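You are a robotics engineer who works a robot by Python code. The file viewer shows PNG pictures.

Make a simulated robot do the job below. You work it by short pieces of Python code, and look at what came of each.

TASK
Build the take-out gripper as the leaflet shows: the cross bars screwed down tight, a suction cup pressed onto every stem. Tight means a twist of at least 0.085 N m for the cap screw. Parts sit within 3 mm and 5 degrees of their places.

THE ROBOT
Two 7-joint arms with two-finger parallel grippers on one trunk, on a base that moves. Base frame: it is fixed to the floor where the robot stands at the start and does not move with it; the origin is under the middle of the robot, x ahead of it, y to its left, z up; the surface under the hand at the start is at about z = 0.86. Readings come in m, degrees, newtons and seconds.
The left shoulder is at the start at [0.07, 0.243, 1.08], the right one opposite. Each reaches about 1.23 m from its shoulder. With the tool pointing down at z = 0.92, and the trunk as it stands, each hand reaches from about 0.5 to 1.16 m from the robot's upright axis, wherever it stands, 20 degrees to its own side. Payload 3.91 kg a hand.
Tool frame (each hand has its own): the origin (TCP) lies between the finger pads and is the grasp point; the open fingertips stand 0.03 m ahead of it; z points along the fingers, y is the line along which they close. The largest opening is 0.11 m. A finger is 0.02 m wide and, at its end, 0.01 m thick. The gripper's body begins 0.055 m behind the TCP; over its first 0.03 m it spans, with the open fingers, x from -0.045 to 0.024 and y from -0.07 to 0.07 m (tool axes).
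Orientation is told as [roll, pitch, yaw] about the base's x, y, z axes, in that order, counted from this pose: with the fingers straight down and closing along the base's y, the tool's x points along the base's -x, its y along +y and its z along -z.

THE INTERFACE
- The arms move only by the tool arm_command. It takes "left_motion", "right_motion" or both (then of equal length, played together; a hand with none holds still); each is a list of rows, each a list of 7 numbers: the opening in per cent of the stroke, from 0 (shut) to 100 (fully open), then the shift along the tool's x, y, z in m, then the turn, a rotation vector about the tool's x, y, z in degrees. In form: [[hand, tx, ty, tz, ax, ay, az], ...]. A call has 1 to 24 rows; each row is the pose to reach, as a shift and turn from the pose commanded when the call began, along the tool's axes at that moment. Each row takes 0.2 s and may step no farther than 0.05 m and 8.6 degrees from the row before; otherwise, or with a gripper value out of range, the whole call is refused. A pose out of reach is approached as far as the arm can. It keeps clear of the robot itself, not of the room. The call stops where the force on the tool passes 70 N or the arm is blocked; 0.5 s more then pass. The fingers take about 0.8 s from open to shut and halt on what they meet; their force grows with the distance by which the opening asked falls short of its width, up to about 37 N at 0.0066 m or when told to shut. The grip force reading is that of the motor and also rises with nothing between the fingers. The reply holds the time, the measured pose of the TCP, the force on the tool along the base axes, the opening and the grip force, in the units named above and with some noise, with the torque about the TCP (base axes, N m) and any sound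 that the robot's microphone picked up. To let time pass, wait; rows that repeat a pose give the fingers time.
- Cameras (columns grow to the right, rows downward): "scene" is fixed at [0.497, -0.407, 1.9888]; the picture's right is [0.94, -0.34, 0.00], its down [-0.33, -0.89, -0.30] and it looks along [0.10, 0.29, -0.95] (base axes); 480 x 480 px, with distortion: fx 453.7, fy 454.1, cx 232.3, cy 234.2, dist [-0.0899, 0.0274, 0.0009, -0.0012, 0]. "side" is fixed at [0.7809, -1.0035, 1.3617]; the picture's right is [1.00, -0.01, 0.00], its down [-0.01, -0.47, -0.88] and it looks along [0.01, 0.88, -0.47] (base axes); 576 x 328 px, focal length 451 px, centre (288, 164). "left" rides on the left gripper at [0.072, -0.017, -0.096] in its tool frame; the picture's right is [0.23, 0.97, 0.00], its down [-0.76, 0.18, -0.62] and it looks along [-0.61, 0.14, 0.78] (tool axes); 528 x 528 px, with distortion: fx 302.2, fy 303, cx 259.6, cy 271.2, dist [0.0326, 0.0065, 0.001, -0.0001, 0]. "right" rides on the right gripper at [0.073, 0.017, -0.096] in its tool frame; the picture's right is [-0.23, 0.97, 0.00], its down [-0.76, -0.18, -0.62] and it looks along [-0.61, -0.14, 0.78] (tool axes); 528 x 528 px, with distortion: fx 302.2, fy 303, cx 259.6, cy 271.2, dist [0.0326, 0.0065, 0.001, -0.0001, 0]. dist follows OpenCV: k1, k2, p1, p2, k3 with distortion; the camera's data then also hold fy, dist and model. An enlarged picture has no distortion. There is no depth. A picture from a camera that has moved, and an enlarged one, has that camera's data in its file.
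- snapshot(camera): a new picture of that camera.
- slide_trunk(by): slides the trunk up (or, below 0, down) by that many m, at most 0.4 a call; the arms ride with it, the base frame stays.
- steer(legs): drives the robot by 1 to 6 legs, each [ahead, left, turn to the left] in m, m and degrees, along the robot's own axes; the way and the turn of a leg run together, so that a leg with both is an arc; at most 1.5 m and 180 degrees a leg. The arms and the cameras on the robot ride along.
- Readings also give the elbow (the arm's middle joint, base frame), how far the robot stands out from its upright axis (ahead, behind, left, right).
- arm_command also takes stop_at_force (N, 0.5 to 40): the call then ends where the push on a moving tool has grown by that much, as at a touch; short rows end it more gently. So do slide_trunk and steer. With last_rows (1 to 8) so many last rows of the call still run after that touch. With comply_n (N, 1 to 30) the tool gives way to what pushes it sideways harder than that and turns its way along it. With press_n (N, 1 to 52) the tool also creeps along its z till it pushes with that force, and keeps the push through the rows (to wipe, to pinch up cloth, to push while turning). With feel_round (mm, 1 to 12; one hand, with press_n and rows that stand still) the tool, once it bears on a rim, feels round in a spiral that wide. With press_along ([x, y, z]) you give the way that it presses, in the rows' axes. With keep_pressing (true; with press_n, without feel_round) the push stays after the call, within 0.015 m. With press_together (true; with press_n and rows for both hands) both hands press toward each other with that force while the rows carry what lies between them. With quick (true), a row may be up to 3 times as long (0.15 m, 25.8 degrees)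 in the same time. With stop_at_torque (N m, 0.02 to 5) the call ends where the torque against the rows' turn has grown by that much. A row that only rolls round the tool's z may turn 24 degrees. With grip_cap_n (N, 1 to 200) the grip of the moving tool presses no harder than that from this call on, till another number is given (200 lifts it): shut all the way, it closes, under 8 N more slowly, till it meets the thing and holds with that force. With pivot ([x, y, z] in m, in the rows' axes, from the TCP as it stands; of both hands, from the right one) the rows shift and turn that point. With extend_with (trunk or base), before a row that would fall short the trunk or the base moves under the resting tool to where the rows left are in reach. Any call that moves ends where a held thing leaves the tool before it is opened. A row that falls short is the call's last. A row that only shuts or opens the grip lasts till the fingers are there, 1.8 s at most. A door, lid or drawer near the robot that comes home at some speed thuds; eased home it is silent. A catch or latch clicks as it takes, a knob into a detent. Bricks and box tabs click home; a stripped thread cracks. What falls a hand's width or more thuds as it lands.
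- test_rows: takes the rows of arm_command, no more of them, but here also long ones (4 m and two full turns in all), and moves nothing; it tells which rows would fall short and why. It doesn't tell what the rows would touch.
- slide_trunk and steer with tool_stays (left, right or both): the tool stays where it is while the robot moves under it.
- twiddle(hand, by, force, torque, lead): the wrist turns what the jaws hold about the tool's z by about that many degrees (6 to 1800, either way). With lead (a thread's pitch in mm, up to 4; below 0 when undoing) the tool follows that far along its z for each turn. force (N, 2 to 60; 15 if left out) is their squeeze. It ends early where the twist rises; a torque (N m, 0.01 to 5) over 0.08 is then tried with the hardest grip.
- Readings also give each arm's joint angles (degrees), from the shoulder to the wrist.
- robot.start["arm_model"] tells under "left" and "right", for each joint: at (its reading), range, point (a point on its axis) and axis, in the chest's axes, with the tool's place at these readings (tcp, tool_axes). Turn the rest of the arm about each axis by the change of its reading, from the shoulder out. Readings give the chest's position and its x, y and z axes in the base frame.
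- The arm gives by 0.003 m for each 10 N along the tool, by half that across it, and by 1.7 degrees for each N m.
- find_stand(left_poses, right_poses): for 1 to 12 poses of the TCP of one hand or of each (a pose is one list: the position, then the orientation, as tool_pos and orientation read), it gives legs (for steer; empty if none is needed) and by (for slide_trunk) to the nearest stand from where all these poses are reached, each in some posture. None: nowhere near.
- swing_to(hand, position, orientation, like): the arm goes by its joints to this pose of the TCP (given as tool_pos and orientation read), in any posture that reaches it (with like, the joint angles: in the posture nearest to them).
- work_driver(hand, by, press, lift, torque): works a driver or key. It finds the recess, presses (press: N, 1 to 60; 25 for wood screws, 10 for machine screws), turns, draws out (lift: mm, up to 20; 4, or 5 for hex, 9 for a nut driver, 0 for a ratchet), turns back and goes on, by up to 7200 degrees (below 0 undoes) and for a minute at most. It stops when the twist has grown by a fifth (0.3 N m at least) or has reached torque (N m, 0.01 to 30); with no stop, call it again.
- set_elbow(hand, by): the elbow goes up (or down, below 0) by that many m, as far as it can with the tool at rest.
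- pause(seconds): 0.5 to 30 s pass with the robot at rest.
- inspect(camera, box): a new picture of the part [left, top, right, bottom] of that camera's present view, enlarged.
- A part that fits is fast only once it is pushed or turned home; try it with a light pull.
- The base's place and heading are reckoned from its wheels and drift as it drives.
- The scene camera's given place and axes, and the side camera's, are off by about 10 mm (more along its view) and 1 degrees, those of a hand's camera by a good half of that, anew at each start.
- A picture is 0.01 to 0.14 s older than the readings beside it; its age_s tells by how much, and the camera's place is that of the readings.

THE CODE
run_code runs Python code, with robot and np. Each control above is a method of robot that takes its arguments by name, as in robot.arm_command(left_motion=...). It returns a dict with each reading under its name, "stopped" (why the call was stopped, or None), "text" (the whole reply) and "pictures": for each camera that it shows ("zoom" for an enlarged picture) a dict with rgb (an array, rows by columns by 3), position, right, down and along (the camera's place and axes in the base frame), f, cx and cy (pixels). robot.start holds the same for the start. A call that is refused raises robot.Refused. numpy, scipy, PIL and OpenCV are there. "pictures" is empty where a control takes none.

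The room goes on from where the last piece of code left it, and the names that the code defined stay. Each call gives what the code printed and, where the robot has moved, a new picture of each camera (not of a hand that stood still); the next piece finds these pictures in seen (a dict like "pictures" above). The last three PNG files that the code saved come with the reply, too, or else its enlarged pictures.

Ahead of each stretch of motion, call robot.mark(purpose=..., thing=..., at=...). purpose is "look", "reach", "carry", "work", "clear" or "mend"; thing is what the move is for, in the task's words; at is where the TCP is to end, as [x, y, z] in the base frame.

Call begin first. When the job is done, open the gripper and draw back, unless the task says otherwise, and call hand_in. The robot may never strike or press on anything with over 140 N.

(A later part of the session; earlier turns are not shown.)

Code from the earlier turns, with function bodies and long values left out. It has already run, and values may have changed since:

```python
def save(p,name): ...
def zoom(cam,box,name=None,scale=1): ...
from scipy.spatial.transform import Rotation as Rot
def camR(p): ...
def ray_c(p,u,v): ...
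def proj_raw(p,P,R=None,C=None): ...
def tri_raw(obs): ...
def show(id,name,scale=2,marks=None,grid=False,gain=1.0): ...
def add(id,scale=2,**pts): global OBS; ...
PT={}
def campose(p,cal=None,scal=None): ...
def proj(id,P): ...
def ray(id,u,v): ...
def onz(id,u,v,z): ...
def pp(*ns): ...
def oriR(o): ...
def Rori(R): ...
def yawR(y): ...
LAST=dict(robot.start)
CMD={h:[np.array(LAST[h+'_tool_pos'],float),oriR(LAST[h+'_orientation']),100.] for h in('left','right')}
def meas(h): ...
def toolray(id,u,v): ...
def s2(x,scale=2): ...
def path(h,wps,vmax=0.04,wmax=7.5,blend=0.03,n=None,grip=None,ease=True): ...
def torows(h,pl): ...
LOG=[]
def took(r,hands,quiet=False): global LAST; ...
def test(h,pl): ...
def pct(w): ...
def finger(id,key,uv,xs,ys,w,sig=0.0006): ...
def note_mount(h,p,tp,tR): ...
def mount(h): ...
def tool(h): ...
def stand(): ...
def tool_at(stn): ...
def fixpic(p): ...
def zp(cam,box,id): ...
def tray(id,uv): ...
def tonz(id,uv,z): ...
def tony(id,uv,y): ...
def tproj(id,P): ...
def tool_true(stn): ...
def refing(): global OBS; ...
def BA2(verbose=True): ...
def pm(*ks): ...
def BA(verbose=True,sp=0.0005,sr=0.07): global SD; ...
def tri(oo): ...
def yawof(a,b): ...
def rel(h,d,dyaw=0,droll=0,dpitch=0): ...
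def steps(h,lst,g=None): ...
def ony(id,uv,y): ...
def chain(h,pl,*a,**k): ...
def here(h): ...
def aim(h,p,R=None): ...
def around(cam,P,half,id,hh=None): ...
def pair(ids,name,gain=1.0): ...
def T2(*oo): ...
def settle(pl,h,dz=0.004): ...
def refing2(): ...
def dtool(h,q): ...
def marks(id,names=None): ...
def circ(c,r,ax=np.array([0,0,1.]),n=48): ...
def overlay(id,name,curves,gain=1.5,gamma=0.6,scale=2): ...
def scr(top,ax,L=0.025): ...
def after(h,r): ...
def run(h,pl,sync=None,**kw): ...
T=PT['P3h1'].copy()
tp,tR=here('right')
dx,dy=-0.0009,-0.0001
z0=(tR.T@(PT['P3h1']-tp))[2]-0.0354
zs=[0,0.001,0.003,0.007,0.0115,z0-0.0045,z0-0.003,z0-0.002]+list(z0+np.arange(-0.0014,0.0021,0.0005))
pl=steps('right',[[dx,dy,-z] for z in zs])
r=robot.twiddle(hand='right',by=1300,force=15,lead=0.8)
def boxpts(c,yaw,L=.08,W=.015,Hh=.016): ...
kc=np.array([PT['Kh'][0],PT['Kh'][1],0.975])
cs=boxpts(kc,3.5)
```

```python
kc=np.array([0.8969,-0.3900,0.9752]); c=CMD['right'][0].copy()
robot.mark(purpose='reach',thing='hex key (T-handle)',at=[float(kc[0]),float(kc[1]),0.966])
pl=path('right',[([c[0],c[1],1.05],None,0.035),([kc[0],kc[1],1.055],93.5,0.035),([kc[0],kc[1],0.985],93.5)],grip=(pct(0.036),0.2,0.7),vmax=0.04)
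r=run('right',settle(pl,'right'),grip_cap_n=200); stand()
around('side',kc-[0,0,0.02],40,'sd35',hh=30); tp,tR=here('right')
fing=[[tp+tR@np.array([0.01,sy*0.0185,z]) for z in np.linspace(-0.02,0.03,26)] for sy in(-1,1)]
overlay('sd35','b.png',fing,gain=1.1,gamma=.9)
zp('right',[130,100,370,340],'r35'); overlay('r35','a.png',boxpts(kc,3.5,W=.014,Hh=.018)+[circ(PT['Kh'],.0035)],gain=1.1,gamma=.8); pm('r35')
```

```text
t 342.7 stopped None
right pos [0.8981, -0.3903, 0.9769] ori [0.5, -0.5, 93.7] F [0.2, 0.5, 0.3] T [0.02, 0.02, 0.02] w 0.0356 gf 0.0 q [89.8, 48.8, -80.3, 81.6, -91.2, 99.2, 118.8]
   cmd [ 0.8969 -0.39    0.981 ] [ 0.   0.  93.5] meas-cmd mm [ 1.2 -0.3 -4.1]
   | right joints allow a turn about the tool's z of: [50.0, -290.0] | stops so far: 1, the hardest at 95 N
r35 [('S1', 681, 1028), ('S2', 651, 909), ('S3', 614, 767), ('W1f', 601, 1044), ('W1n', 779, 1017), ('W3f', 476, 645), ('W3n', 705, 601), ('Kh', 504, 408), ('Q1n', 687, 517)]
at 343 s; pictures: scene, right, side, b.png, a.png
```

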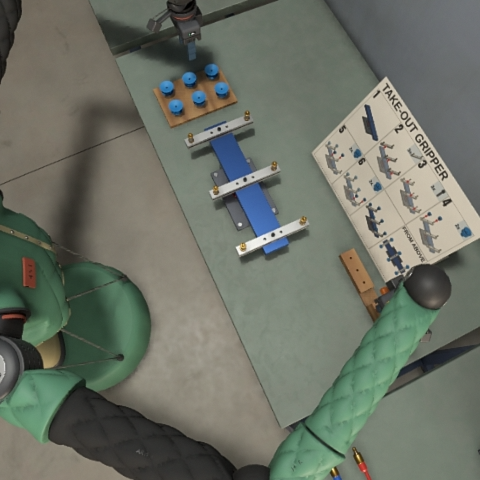

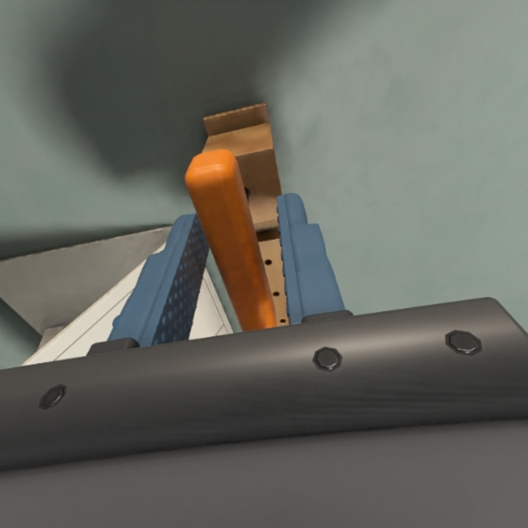

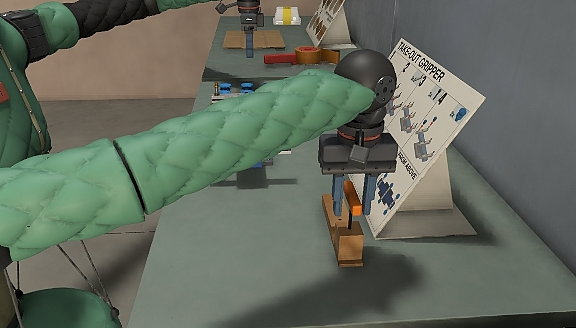

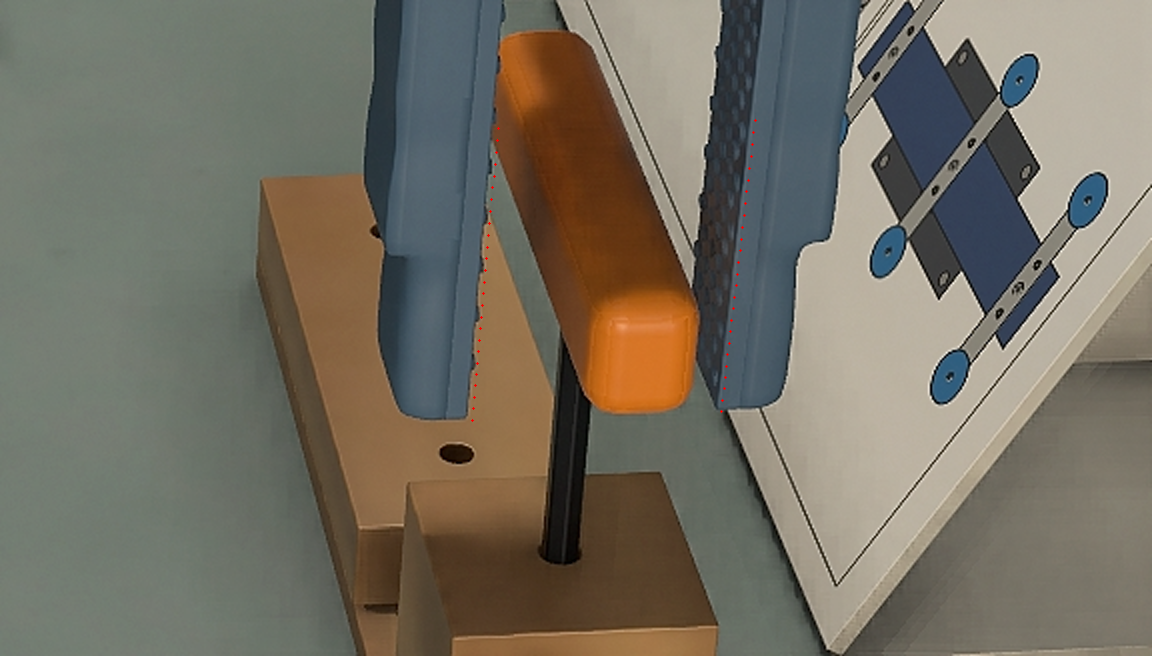

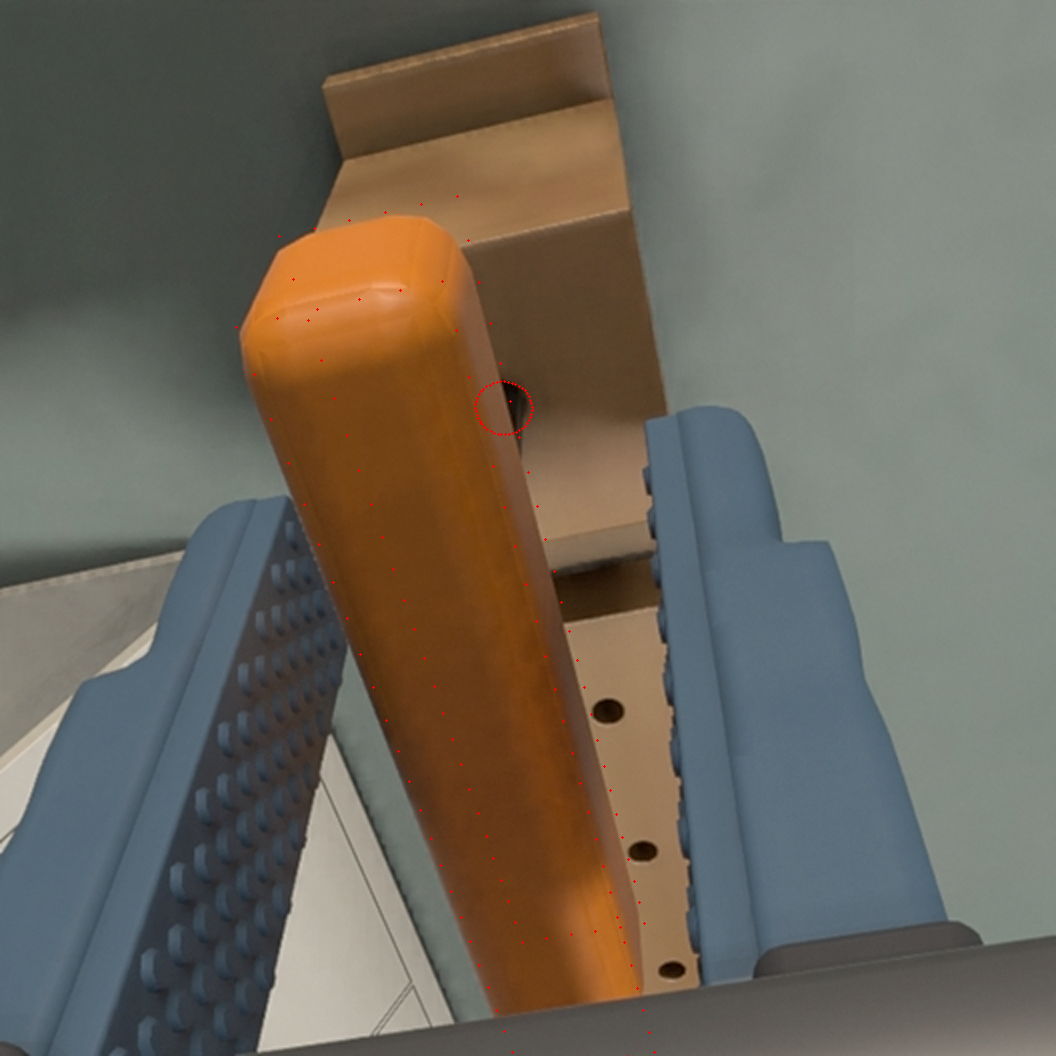

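```python
tp,tR=here('right'); print(tp,Rori(tR))
CMD['right'][0]=tp+np.array([-0.0005,0,0]); CMD['right'][1]=oriR([0.35,-0.4,93.65])
pl=path('right',[([kc[0],kc[1],0.962],93.5)],n=3,grip=pct(0.024)); pl+=[(pl[-1][0],pl[-1][1],0)]
r=run('right',pl); stand()
zp('right',[130,100,370,340],'r36'); tp,tR=here('right'); print(tp,Rori(tR)); KEYGRIP=(tp.copy(),tR.copy())
overlay('r36','a.png',boxpts(kc,3.5,W=.014,Hh=.018)+[circ(PT['Kh'],.0035)],gain=1.1,gamma=.8)
around('side',kc-[0,0,0.02],40,'sd36',hh=30); show('sd36','b.png',gain=1.2)
```

```text
[ 0.8987 -0.3902  0.9767] [ 0.5094 -0.5219 93.7676]
t 344.1 stopped None
right pos [0.8954, -0.389, 0.9616] ori [-0.1, 0.0, 93.6] F [0.0, -0.9, 0.1] T [-0.06, 0.02, -0.01] w 0.0151 gf 36.4 q [88.9, 49.2, -80.6, 82.4, -92.2, 98.0, 119.4]
   cmd [ 0.8969 -0.39    0.962 ] [ 0.   0.  93.5] meas-cmd mm [-1.5  1.  -0.4]
   | right joints allow a turn about the tool's z of: [50.0, -290.0] | stops so far: 1, the hardest at 95 N
[ 0.8967 -0.3895  0.9617] [-0.0682 -0.0113 93.6019]
at 344 s; pictures: scene, right, side, a.png, b.png
```

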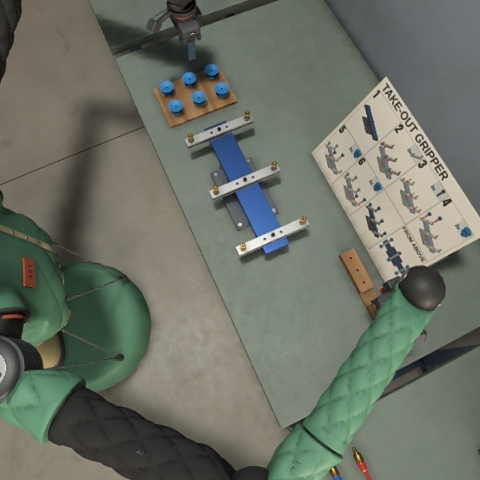

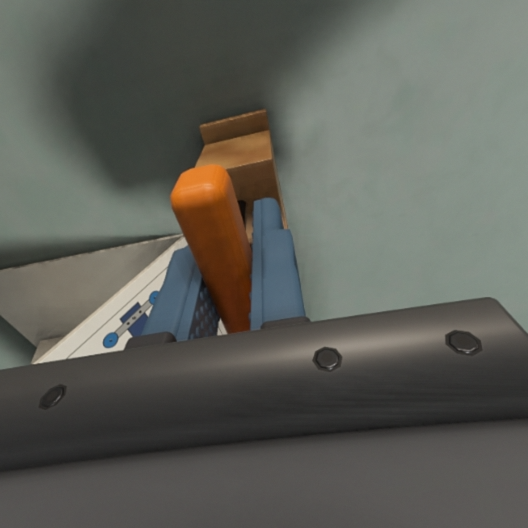

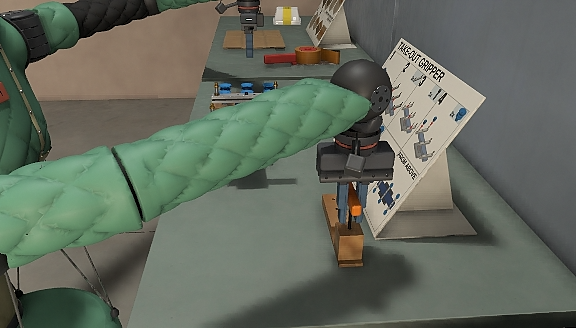

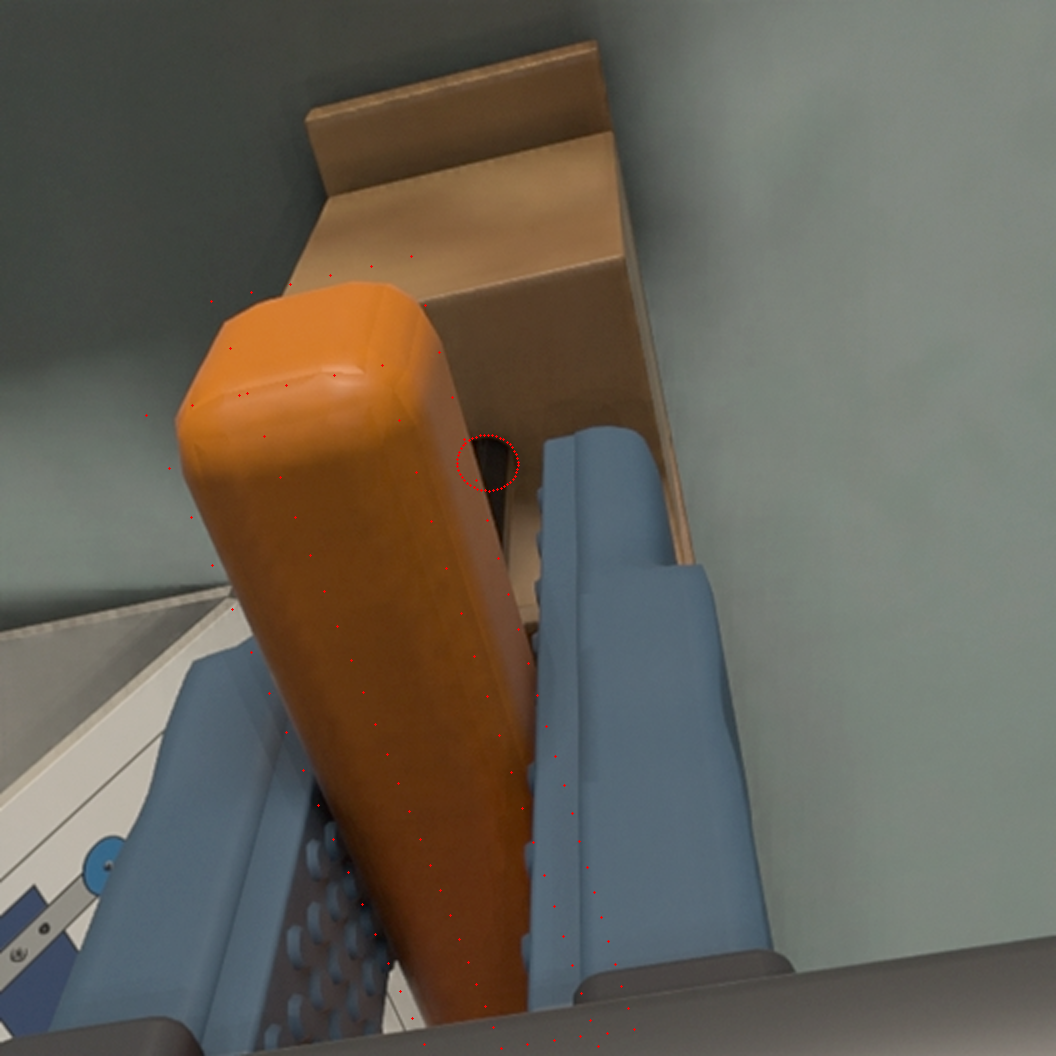

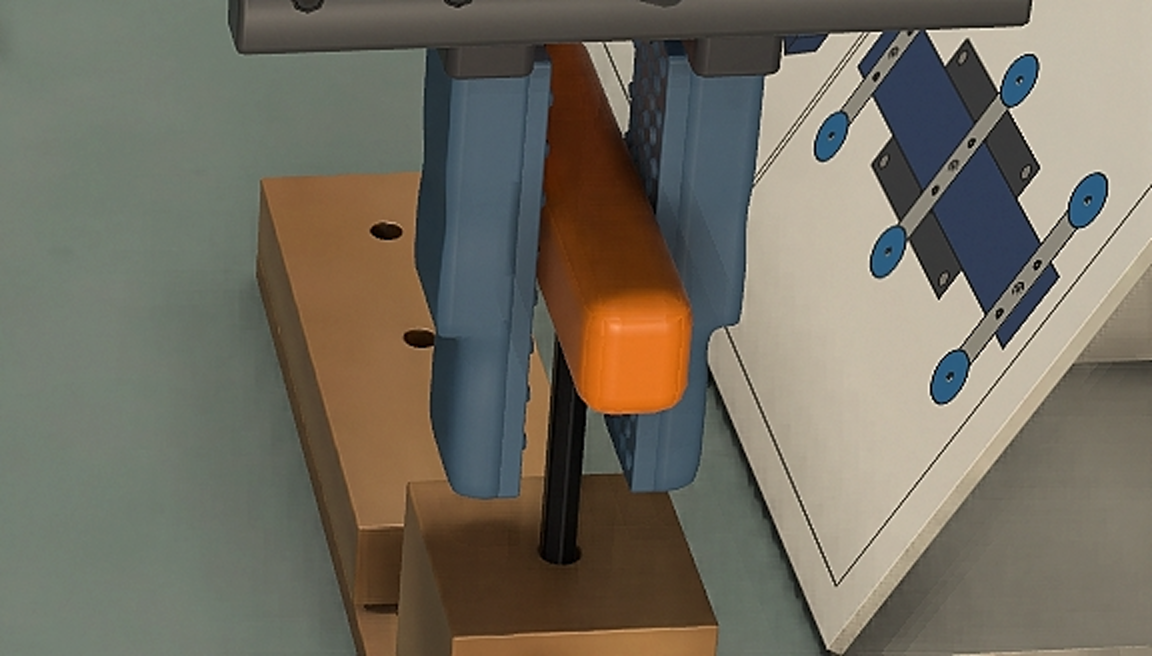

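```python
c=CMD['right'][0].copy(); T=PT['H1'].copy(); KEYCMD=c.copy()
robot.mark(purpose='carry',thing='hex key to the cap screw in the left cross bar',at=[float(T[0]),float(T[1]),1.058])
pl=steps('right',[[0,0,0.008],[0,0,0.028]])
pl=chain('right',pl,[([c[0],c[1],1.05],93.5,0.02),([c[0]-0.02,c[1]+0.05,1.108],103,0.04),([T[0],T[1],1.108],200,0.03),([T[0],T[1],1.066],203.5)],vmax=0.045,wmax=7.8)
pl=settle(pl,'right'); print(len(pl)); test('right',pl)
print(np.round([np.r_[p,Rori(R)[2]] for p,R,g in pl],3))
a=np.array([p for p,R,g in pl]); print(np.linalg.norm(np.diff(a,axis=0),axis=1).max())
```

```text
23
23 every row is in reach
[[   0.897   -0.39     0.97    93.5  ]
 [   0.897   -0.39     0.99    93.5  ]
 [   0.897   -0.39     1.007   93.5  ]
 [   0.897   -0.389    1.041   93.69 ]
 [   0.888   -0.368    1.076   97.709]
 [   0.876   -0.336    1.101  103.623]
 [   0.862   -0.298    1.108  110.853]
 [   0.848   -0.258    1.108  118.198]
 [   0.834   -0.218    1.108  125.543]
 [   0.82    -0.179    1.108  132.889]
 [   0.806   -0.139    1.108  140.234]
 [   0.792   -0.099    1.108  147.579]
 [   0.778   -0.06     1.108  154.924]
 [   0.763   -0.02     1.108  162.27 ]
 [   0.749    0.019    1.108  169.615]
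 [   0.735    0.059    1.108  176.96 ]
 [   0.721    0.099    1.108 -175.694]
 [   0.707    0.138    1.108 -168.349]
 [   0.694    0.176    1.103 -161.004]
 [   0.691    0.183    1.079 -157.559]
 [   0.691    0.183    1.066 -156.5  ]
 [   0.691    0.183    1.063 -156.5  ]
 [   0.691    0.183    1.062 -156.5  ]]
0.04205071115521107
at 344 s; pictures: scene, side
```

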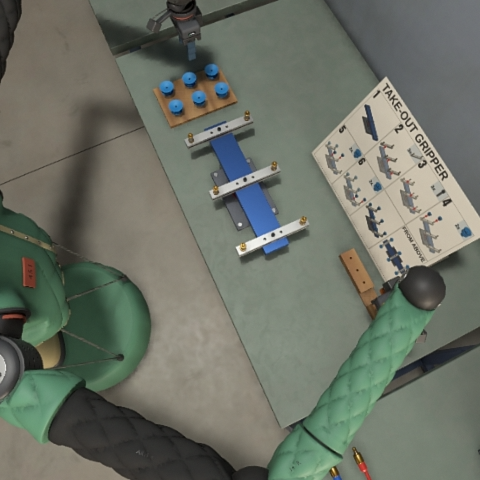

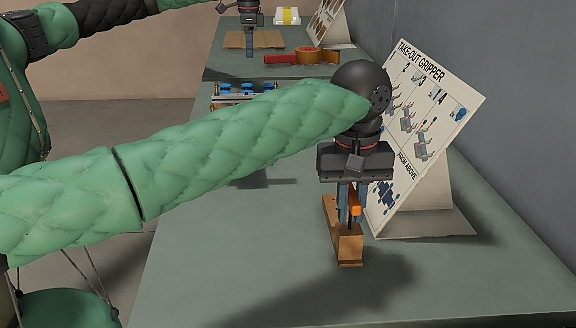

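```python
r=run('right',pl); stand()
around('side',[T[0],T[1],0.975],24,'sd37'); tp,tR=here('right')
hd=np.array([T[0],T[1],0.9547]); cs=[circ(hd,.005),circ(tp+tR@[0,0,0.097],.0028,tR[:,2])]
overlay('sd37','a.png',cs,gain=1.1,gamma=.8)
zp('right',[190,110,310,230],'r37'); overlay('r37','b.png',cs,gain=1.3,gamma=.7); pm('r37')
around('scene',[T[0],T[1],0.96],30,'sc17'); overlay('sc17','c.png',cs,gain=1.1,gamma=.8)
```

```text
t 349.2 stopped None
right pos [0.6925, 0.1824, 1.0605] ori [0.0, 0.1, -156.3] F [-0.3, 0.1, -1.2] T [-0.01, 0.01, 0.02] w 0.0151 gf 37.0 q [98.7, 11.1, -82.0, 94.9, -81.1, 98.4, 61.4]
   cmd [0.6912 0.1834 1.062 ] [   0.     0.  -156.5] meas-cmd mm [ 1.3 -1.  -1.5]
   | right joints allow a turn about the tool's z of: [110.0, -230.0] | stops so far: 1, the hardest at 95 N
r37 [('K1n', 124, 704), ('P1h0', 455, 737), ('P1h1', 484, 471), ('P1h2', 517, 167)]
at 349 s; pictures: scene, right, side, a.png, b.png, c.png
```

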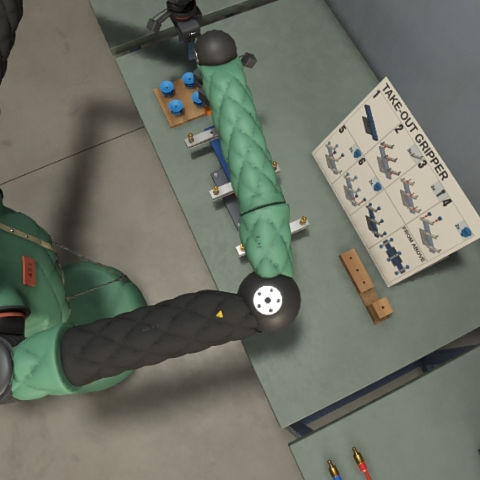

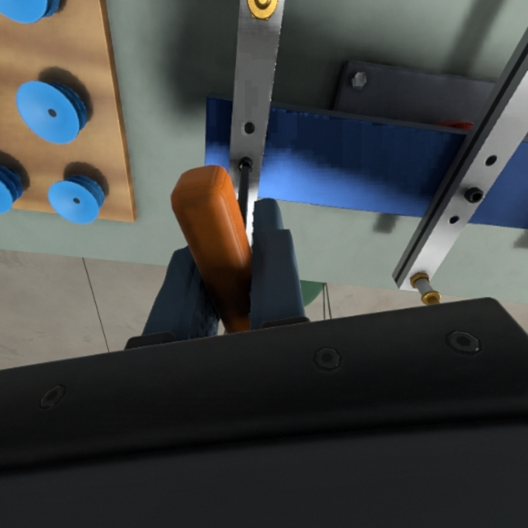

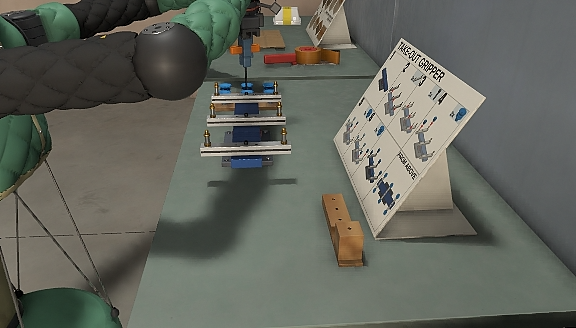

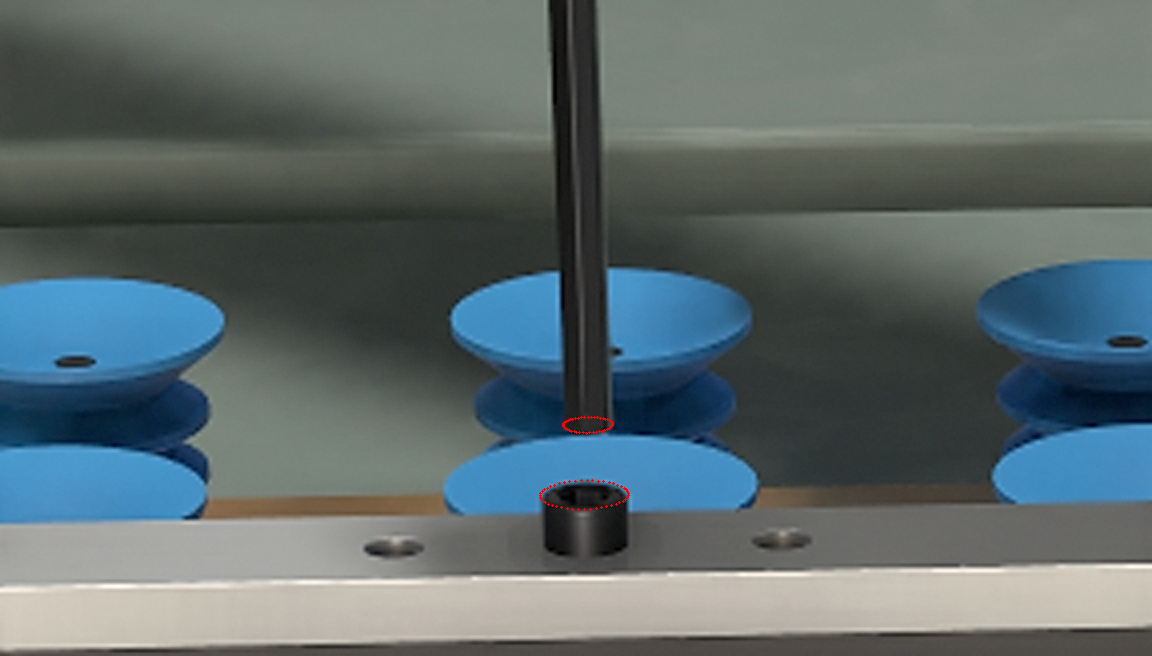

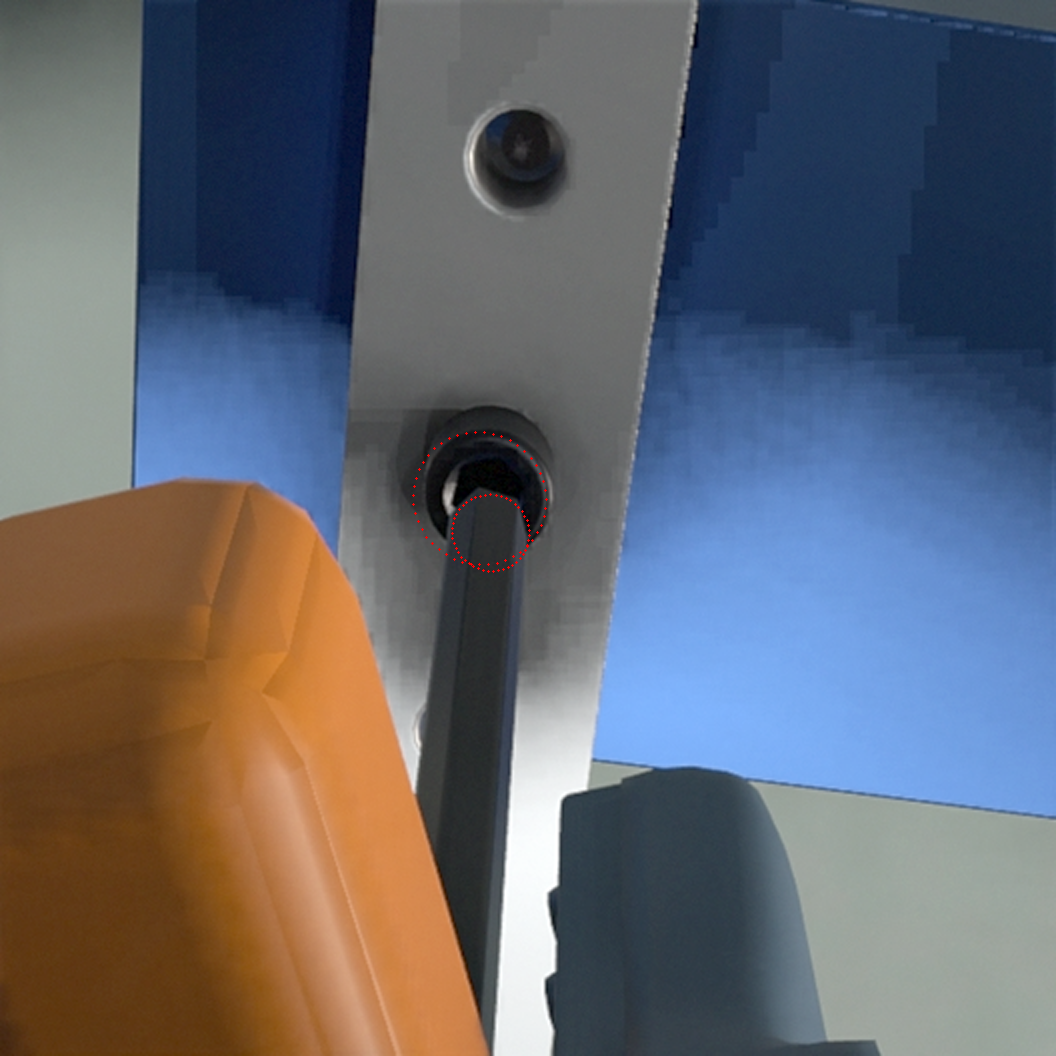

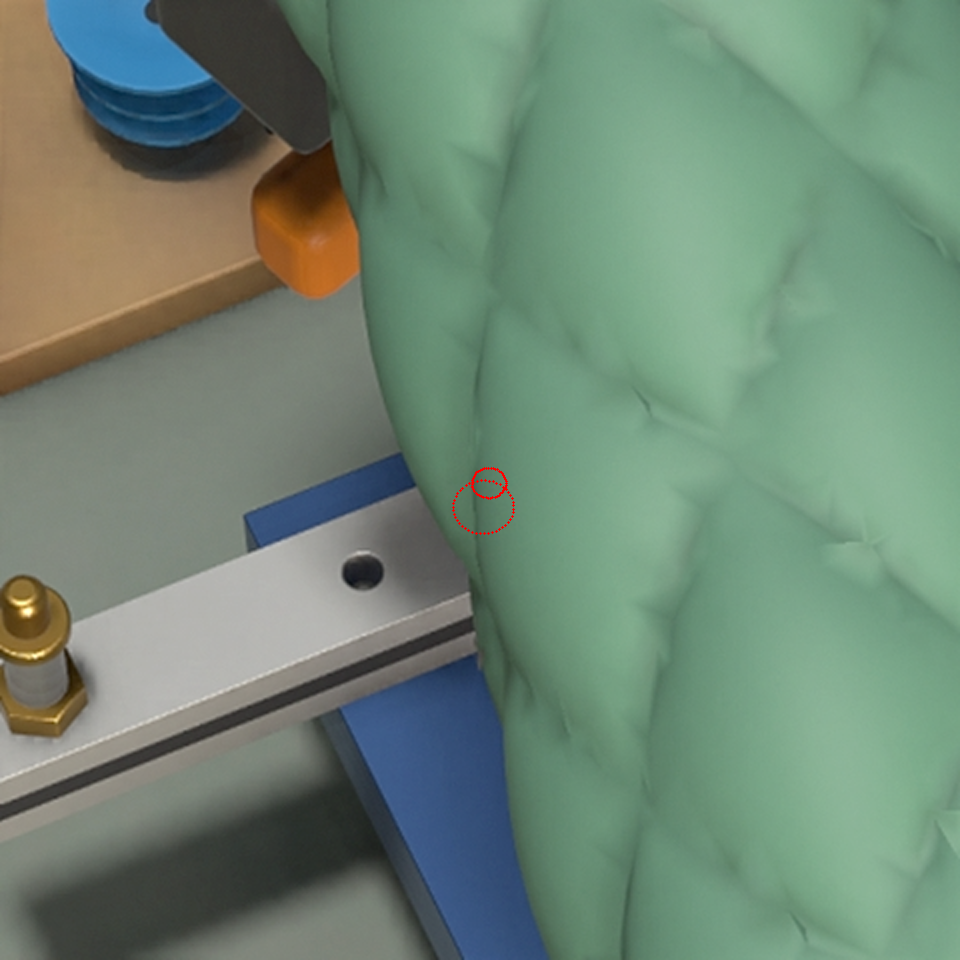

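```python
robot.mark(purpose='work',thing='cap screw in the left cross bar (tighten with the hex key)',at=[float(T[0]),float(T[1]),1.049])
r=robot.work_driver(hand='right',by=720,press=10,lift=5,torque=0.2); after('right',r)
around('side',[T[0],T[1],0.975],24,'sd38'); show('sd38','a.png',gain=1.3)
zp('right',[190,110,310,230],'r38'); show('r38','b.png',gain=1.8)
```

```text
t 375.2 stopped the twist has grown
right pos [0.6909, 0.1835, 1.0476] ori [-0.3, -0.5, -44.4] F [-0.2, -0.3, -1.2] T [-0.15, 0.04, -0.01] w 0.0151 gf 36.8 q [99.2, 11.0, -84.0, 95.1, -81.0, 97.1, -50.5]
   cmd [0.6909 0.1835 1.0476] [ -0.3  -0.5 -44.4] meas-cmd mm [0. 0. 0.]
   | stops so far: 1, the hardest at 95 N | turned: 41.0 | stopped: the twist has grown
at 375 s; pictures: scene, right, side, a.png, b.png
```

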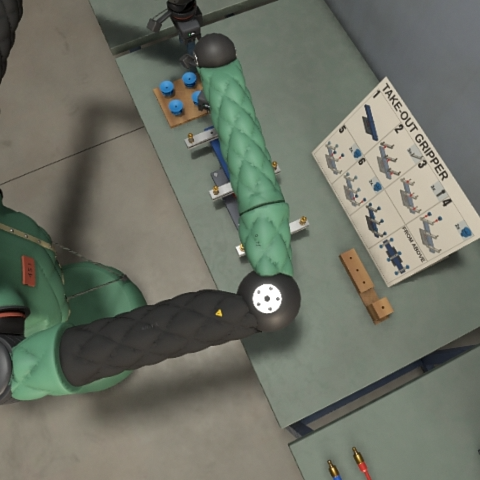

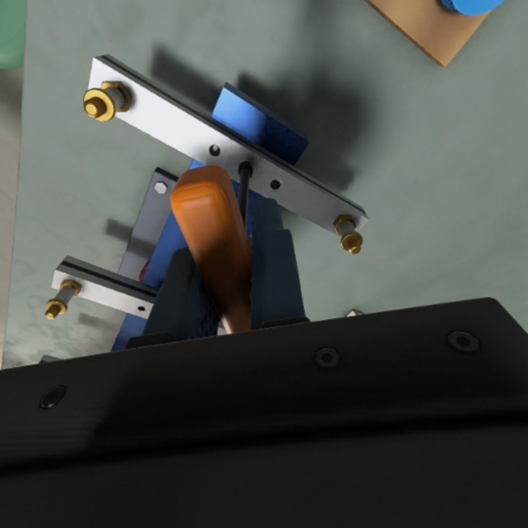

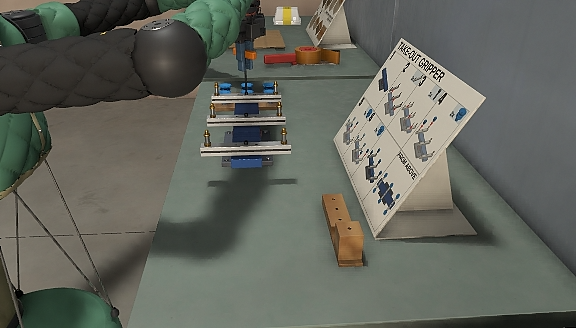

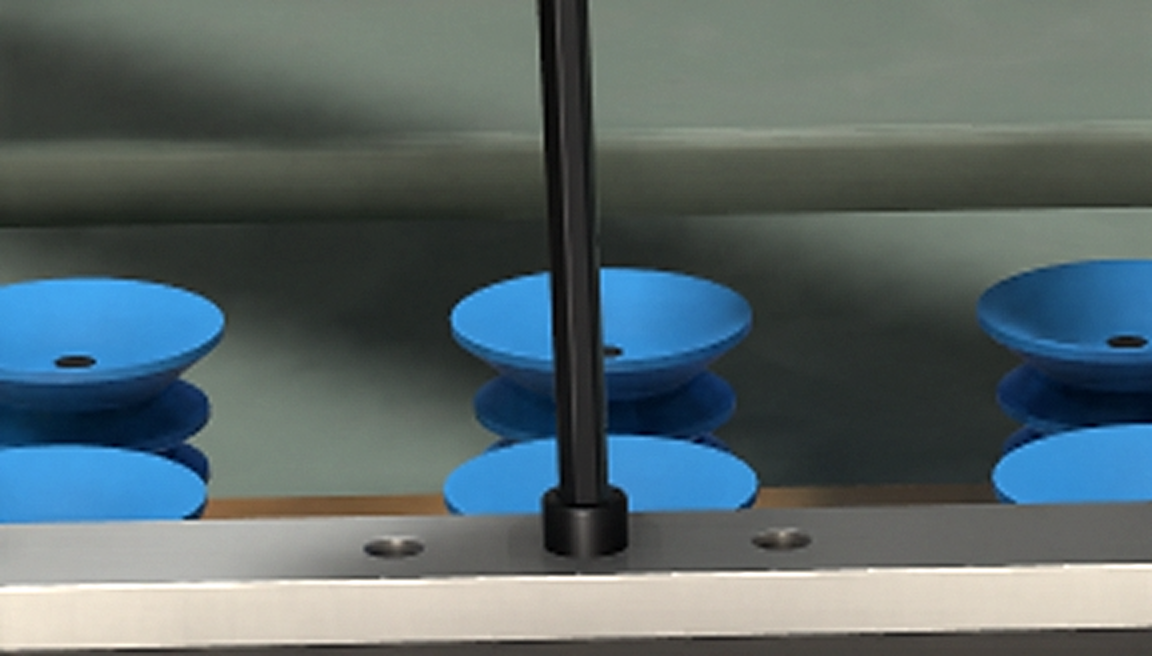

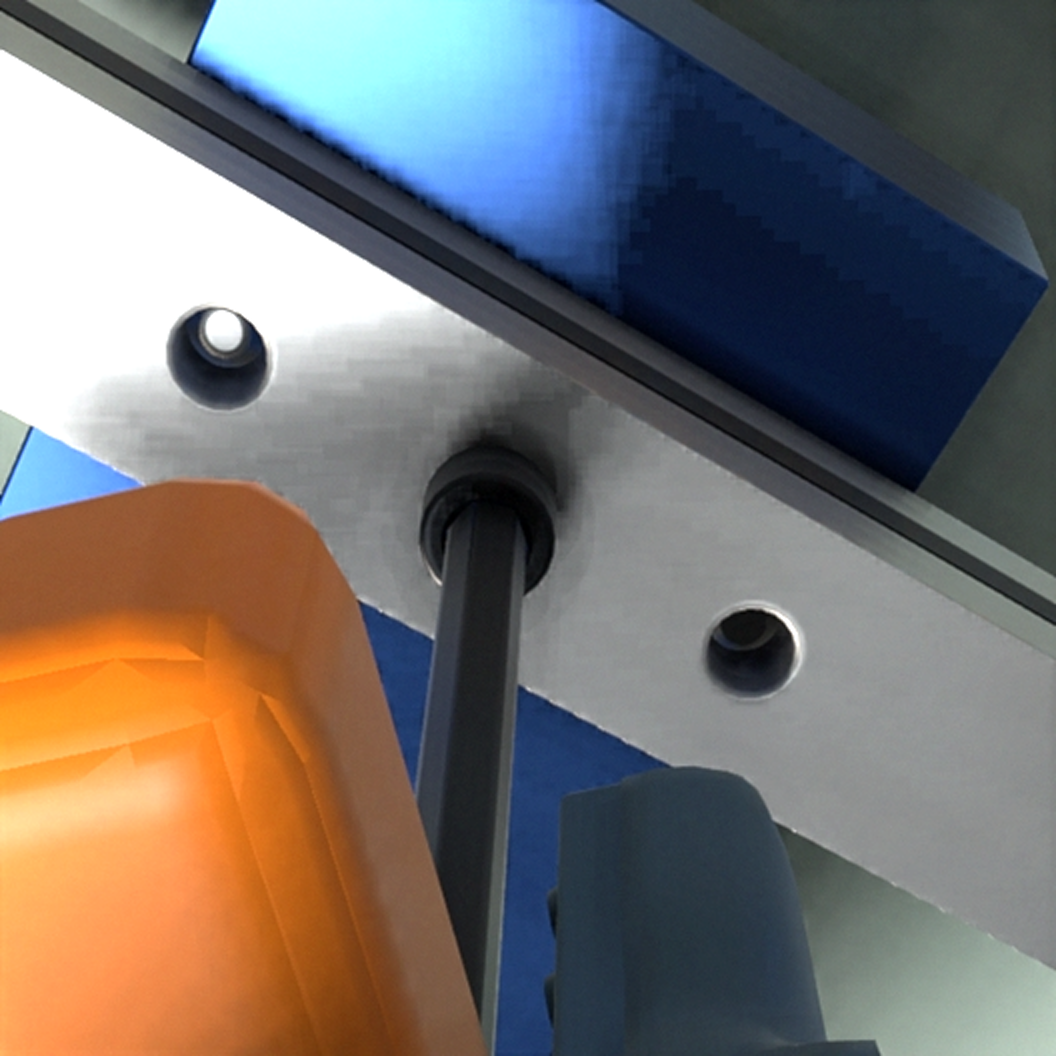

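```python
print(LOG[-1]['text'])
CMD['right'][2]=0
def roll(h,degs):
    return [(CMD[h][0].copy(),CMD[h][1]@Rot.from_euler('z',a,degrees=True).as_matrix(),CMD[h][2]) for a in degs]
c0=[CMD['right'][0].copy(),CMD['right'][1].copy()]
r=run('right',roll('right',[2,4,6,7.5,9,10.5,12,13.5,15]),stop_at_torque=0.15); stand()
```

```text
time_s: 375.2
left_tool_pos: [0.6894, 0.42, 1.028]
left_orientation: [-0.1, 0.2, 3.5]
left_ft_force: [0.0, -0.4, -0.3]
left_wrist_torque: [-0.02, 0.0, 0.04]
left_width: 0.052
left_gripper_force: 0.1
left_joint angles: [97.1, 68.1, -83.3, 111.7, 97.0, -101.1, 47.8]
left_elbow: [0.3022, 0.7301, 1.125]
right_tool_pos: [0.6909, 0.1835, 1.0476]
right_orientation: [-0.3, -0.5, -44.4]
right_ft_force: [-0.2, -0.3, -1.2]
right_wrist_torque: [-0.15, 0.04, -0.01]
right_width: 0.0151
right_gripper_force: 36.8
right_joint angles: [99.2, 11.0, -84.0, 95.1, -81.0, 97.1, -50.5]
right_elbow: [0.5997, -0.3094, 1.182]
trunk travel left (down, up): [-0.536, 0.404]
robot x, y, heading: [0.0053, 0.0004, 0.1]
stands out: [0.751, 0.27, 0.822, 0.375]
chest position: [0.0103, 0.0057, 1.0893]
chest axes: [[1.0, -0.0001, -0.0097], [0.0001, 1.0, -0.0041], [0.0097, 0.0041, 0.9999]]
stops so far: 1, the hardest at 95 N
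turned: 41.0
stopped: the twist has grown
t 376.3 stopped stopped in row 3 (right hand): the torque grew by the amount asked; the commanded pose is now the measured one
right pos [0.6914, 0.183, 1.0476] ori [-0.2, -0.2, -47.1] F [-0.1, -0.4, -0.9] T [-0.05, 0.0, 0.05] w 0.0151 gf 36.9 q [99.1, 11.1, -83.9, 95.1, -80.8, 96.9, -48.0]
   cmd [0.6914 0.183  1.0476] [ -0.16  -0.56 -59.4 ] meas-cmd mm [0. 0. 0.]
   | right joints allow a turn about the tool's z of: [260.0, -120.0] | stops so far: 1, the hardest at 95 N | stopped in row 3 (right hand): the torque grew by the amount asked; the commanded pose is now the measured one
at 376 s; pictures: scene, side
```

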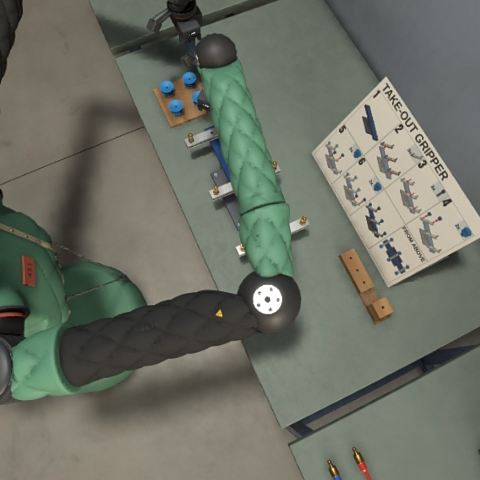

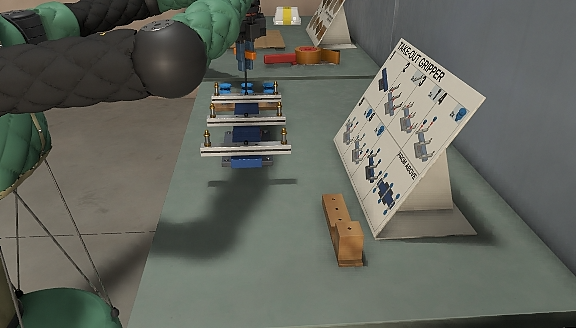

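```python
CMD['right'][1]=oriR(LAST['right_orientation']); c=CMD['right'][0].copy(); T=PT['H2'].copy()
robot.mark(purpose='carry',thing='hex key to the cap screw in the middle cross bar',at=[float(T[0]),float(T[1]),1.059])
pl=steps('right',[([0,0,0.003],0.8),([0,0,0.010],0.8)])
pl=chain('right',pl,[([c[0],c[1],1.078],-45,0.015),([T[0],T[1],1.078],-8,0.012),([T[0],T[1],1.063],-6)],vmax=0.035,wmax=7)
pl=settle(pl,'right'); r=run('right',pl); stand()
def keycheck(T,ztop,tag):
    around('side',[T[0],T[1],0.975],24,'sdk'+tag); tp,tR=here('right')
    hd=np.array([T[0],T[1],ztop]); cs=[circ(hd,.005),circ(tp+tR@[0,0,0.097],.0028,tR[:,2])]
    overlay('sdk'+tag,'a.png',cs,gain=1.1,gamma=.8)
    zp('right',[190,110,310,230],'rk'+tag); overlay('rk'+tag,'b.png',cs,gain=1.3,gamma=.7); print(tp,Rori(tR))
keycheck(T,0.9562,'2')
```

```text
t 379.2 stopped None
right pos [0.7025, 0.0221, 1.0591] ori [0.4, -0.1, -5.9] F [-0.6, -0.3, 0.3] T [0.02, 0.05, -0.01] w 0.0151 gf 37.1 q [97.1, 27.1, -80.1, 105.0, -80.9, 100.3, -94.8]
   cmd [0.7011 0.0237 1.059 ] [ 0.  0. -6.] meas-cmd mm [ 1.4 -1.6  0.1]
   | right joints allow a turn about the tool's z of: [270.0, -70.0] | stops so far: 1, the hardest at 95 N
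[0.702  0.0214 1.0593] [ 0.4008 -0.1282 -5.8731]
at 379 s; pictures: scene, right, side, a.png, b.png
```

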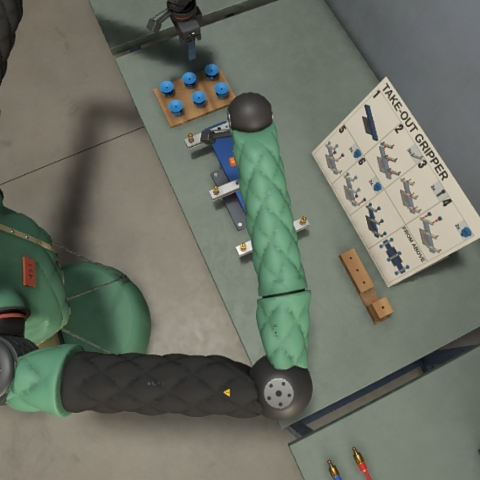

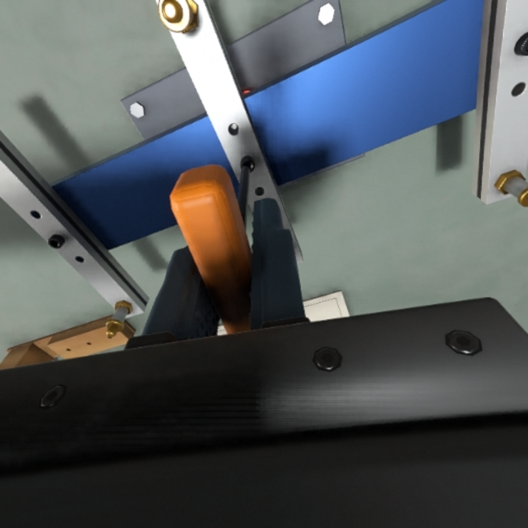

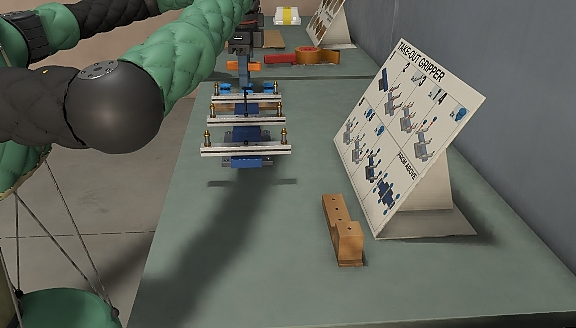

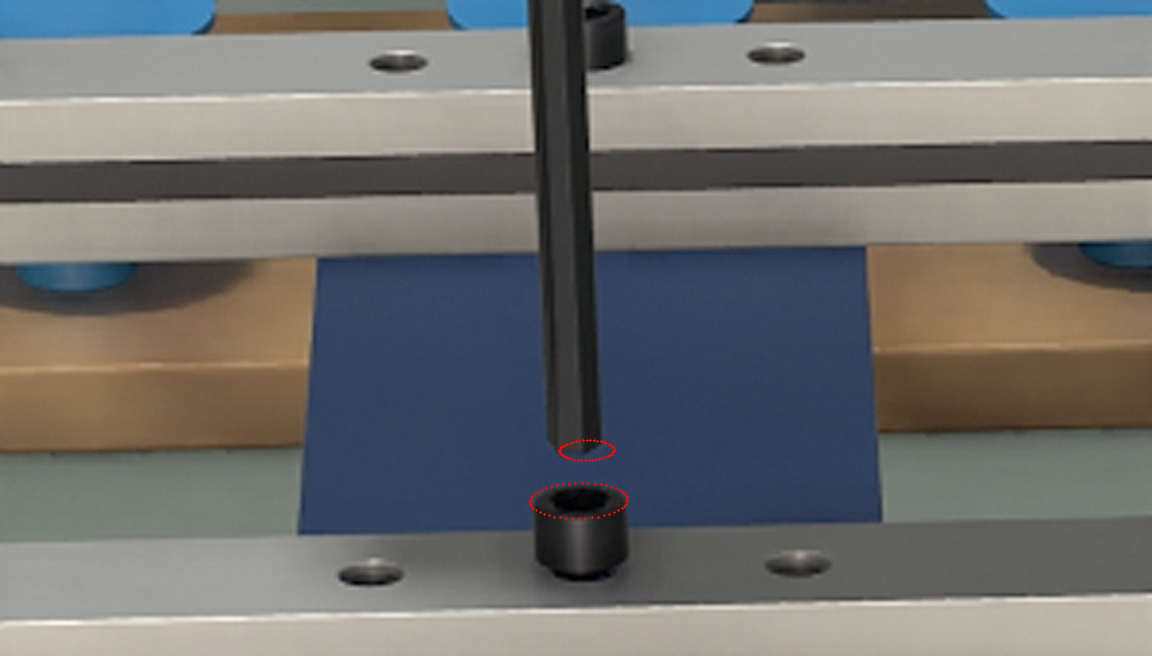

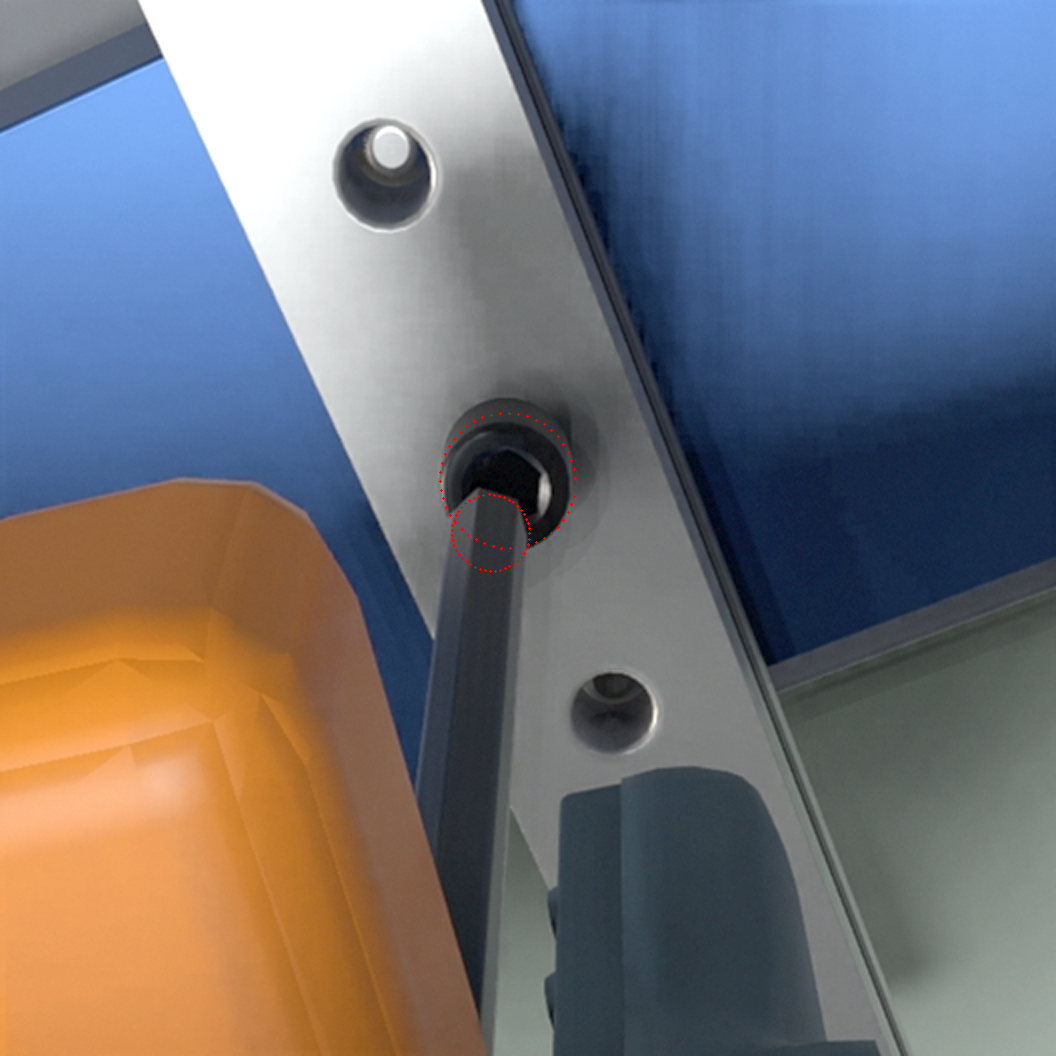

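```python
robot.mark(purpose='work',thing='cap screw in the middle cross bar (tighten with the hex key)',at=[float(T[0]),float(T[1]),1.048])
r=robot.work_driver(hand='right',by=1080,press=10,lift=5,torque=0.2); after('right',r); CMD['right'][2]=0
around('side',[T[0],T[1],0.975],24,'sd39'); show('sd39','a.png',gain=1.3)
zp('right',[190,110,310,230],'r39'); show('r39','b.png',gain=1.6)
```

```text
t 435.8 stopped None
right pos [0.7014, 0.0232, 1.0564] ori [0.0, -0.3, 118.3] F [0.3, 0.5, -0.4] T [0.05, 0.01, 0.03] w 0.0151 gf 37.1 q [100.4, 27.4, -84.8, 105.0, -78.7, 96.6, 140.5]
   cmd [0.7014 0.0232 1.0564] [  0.   -0.3 118.3] meas-cmd mm [0. 0. 0.]
   | stops so far: 1, the hardest at 95 N | turned: 160.0
at 436 s; pictures: scene, right, side, a.png, b.png
```

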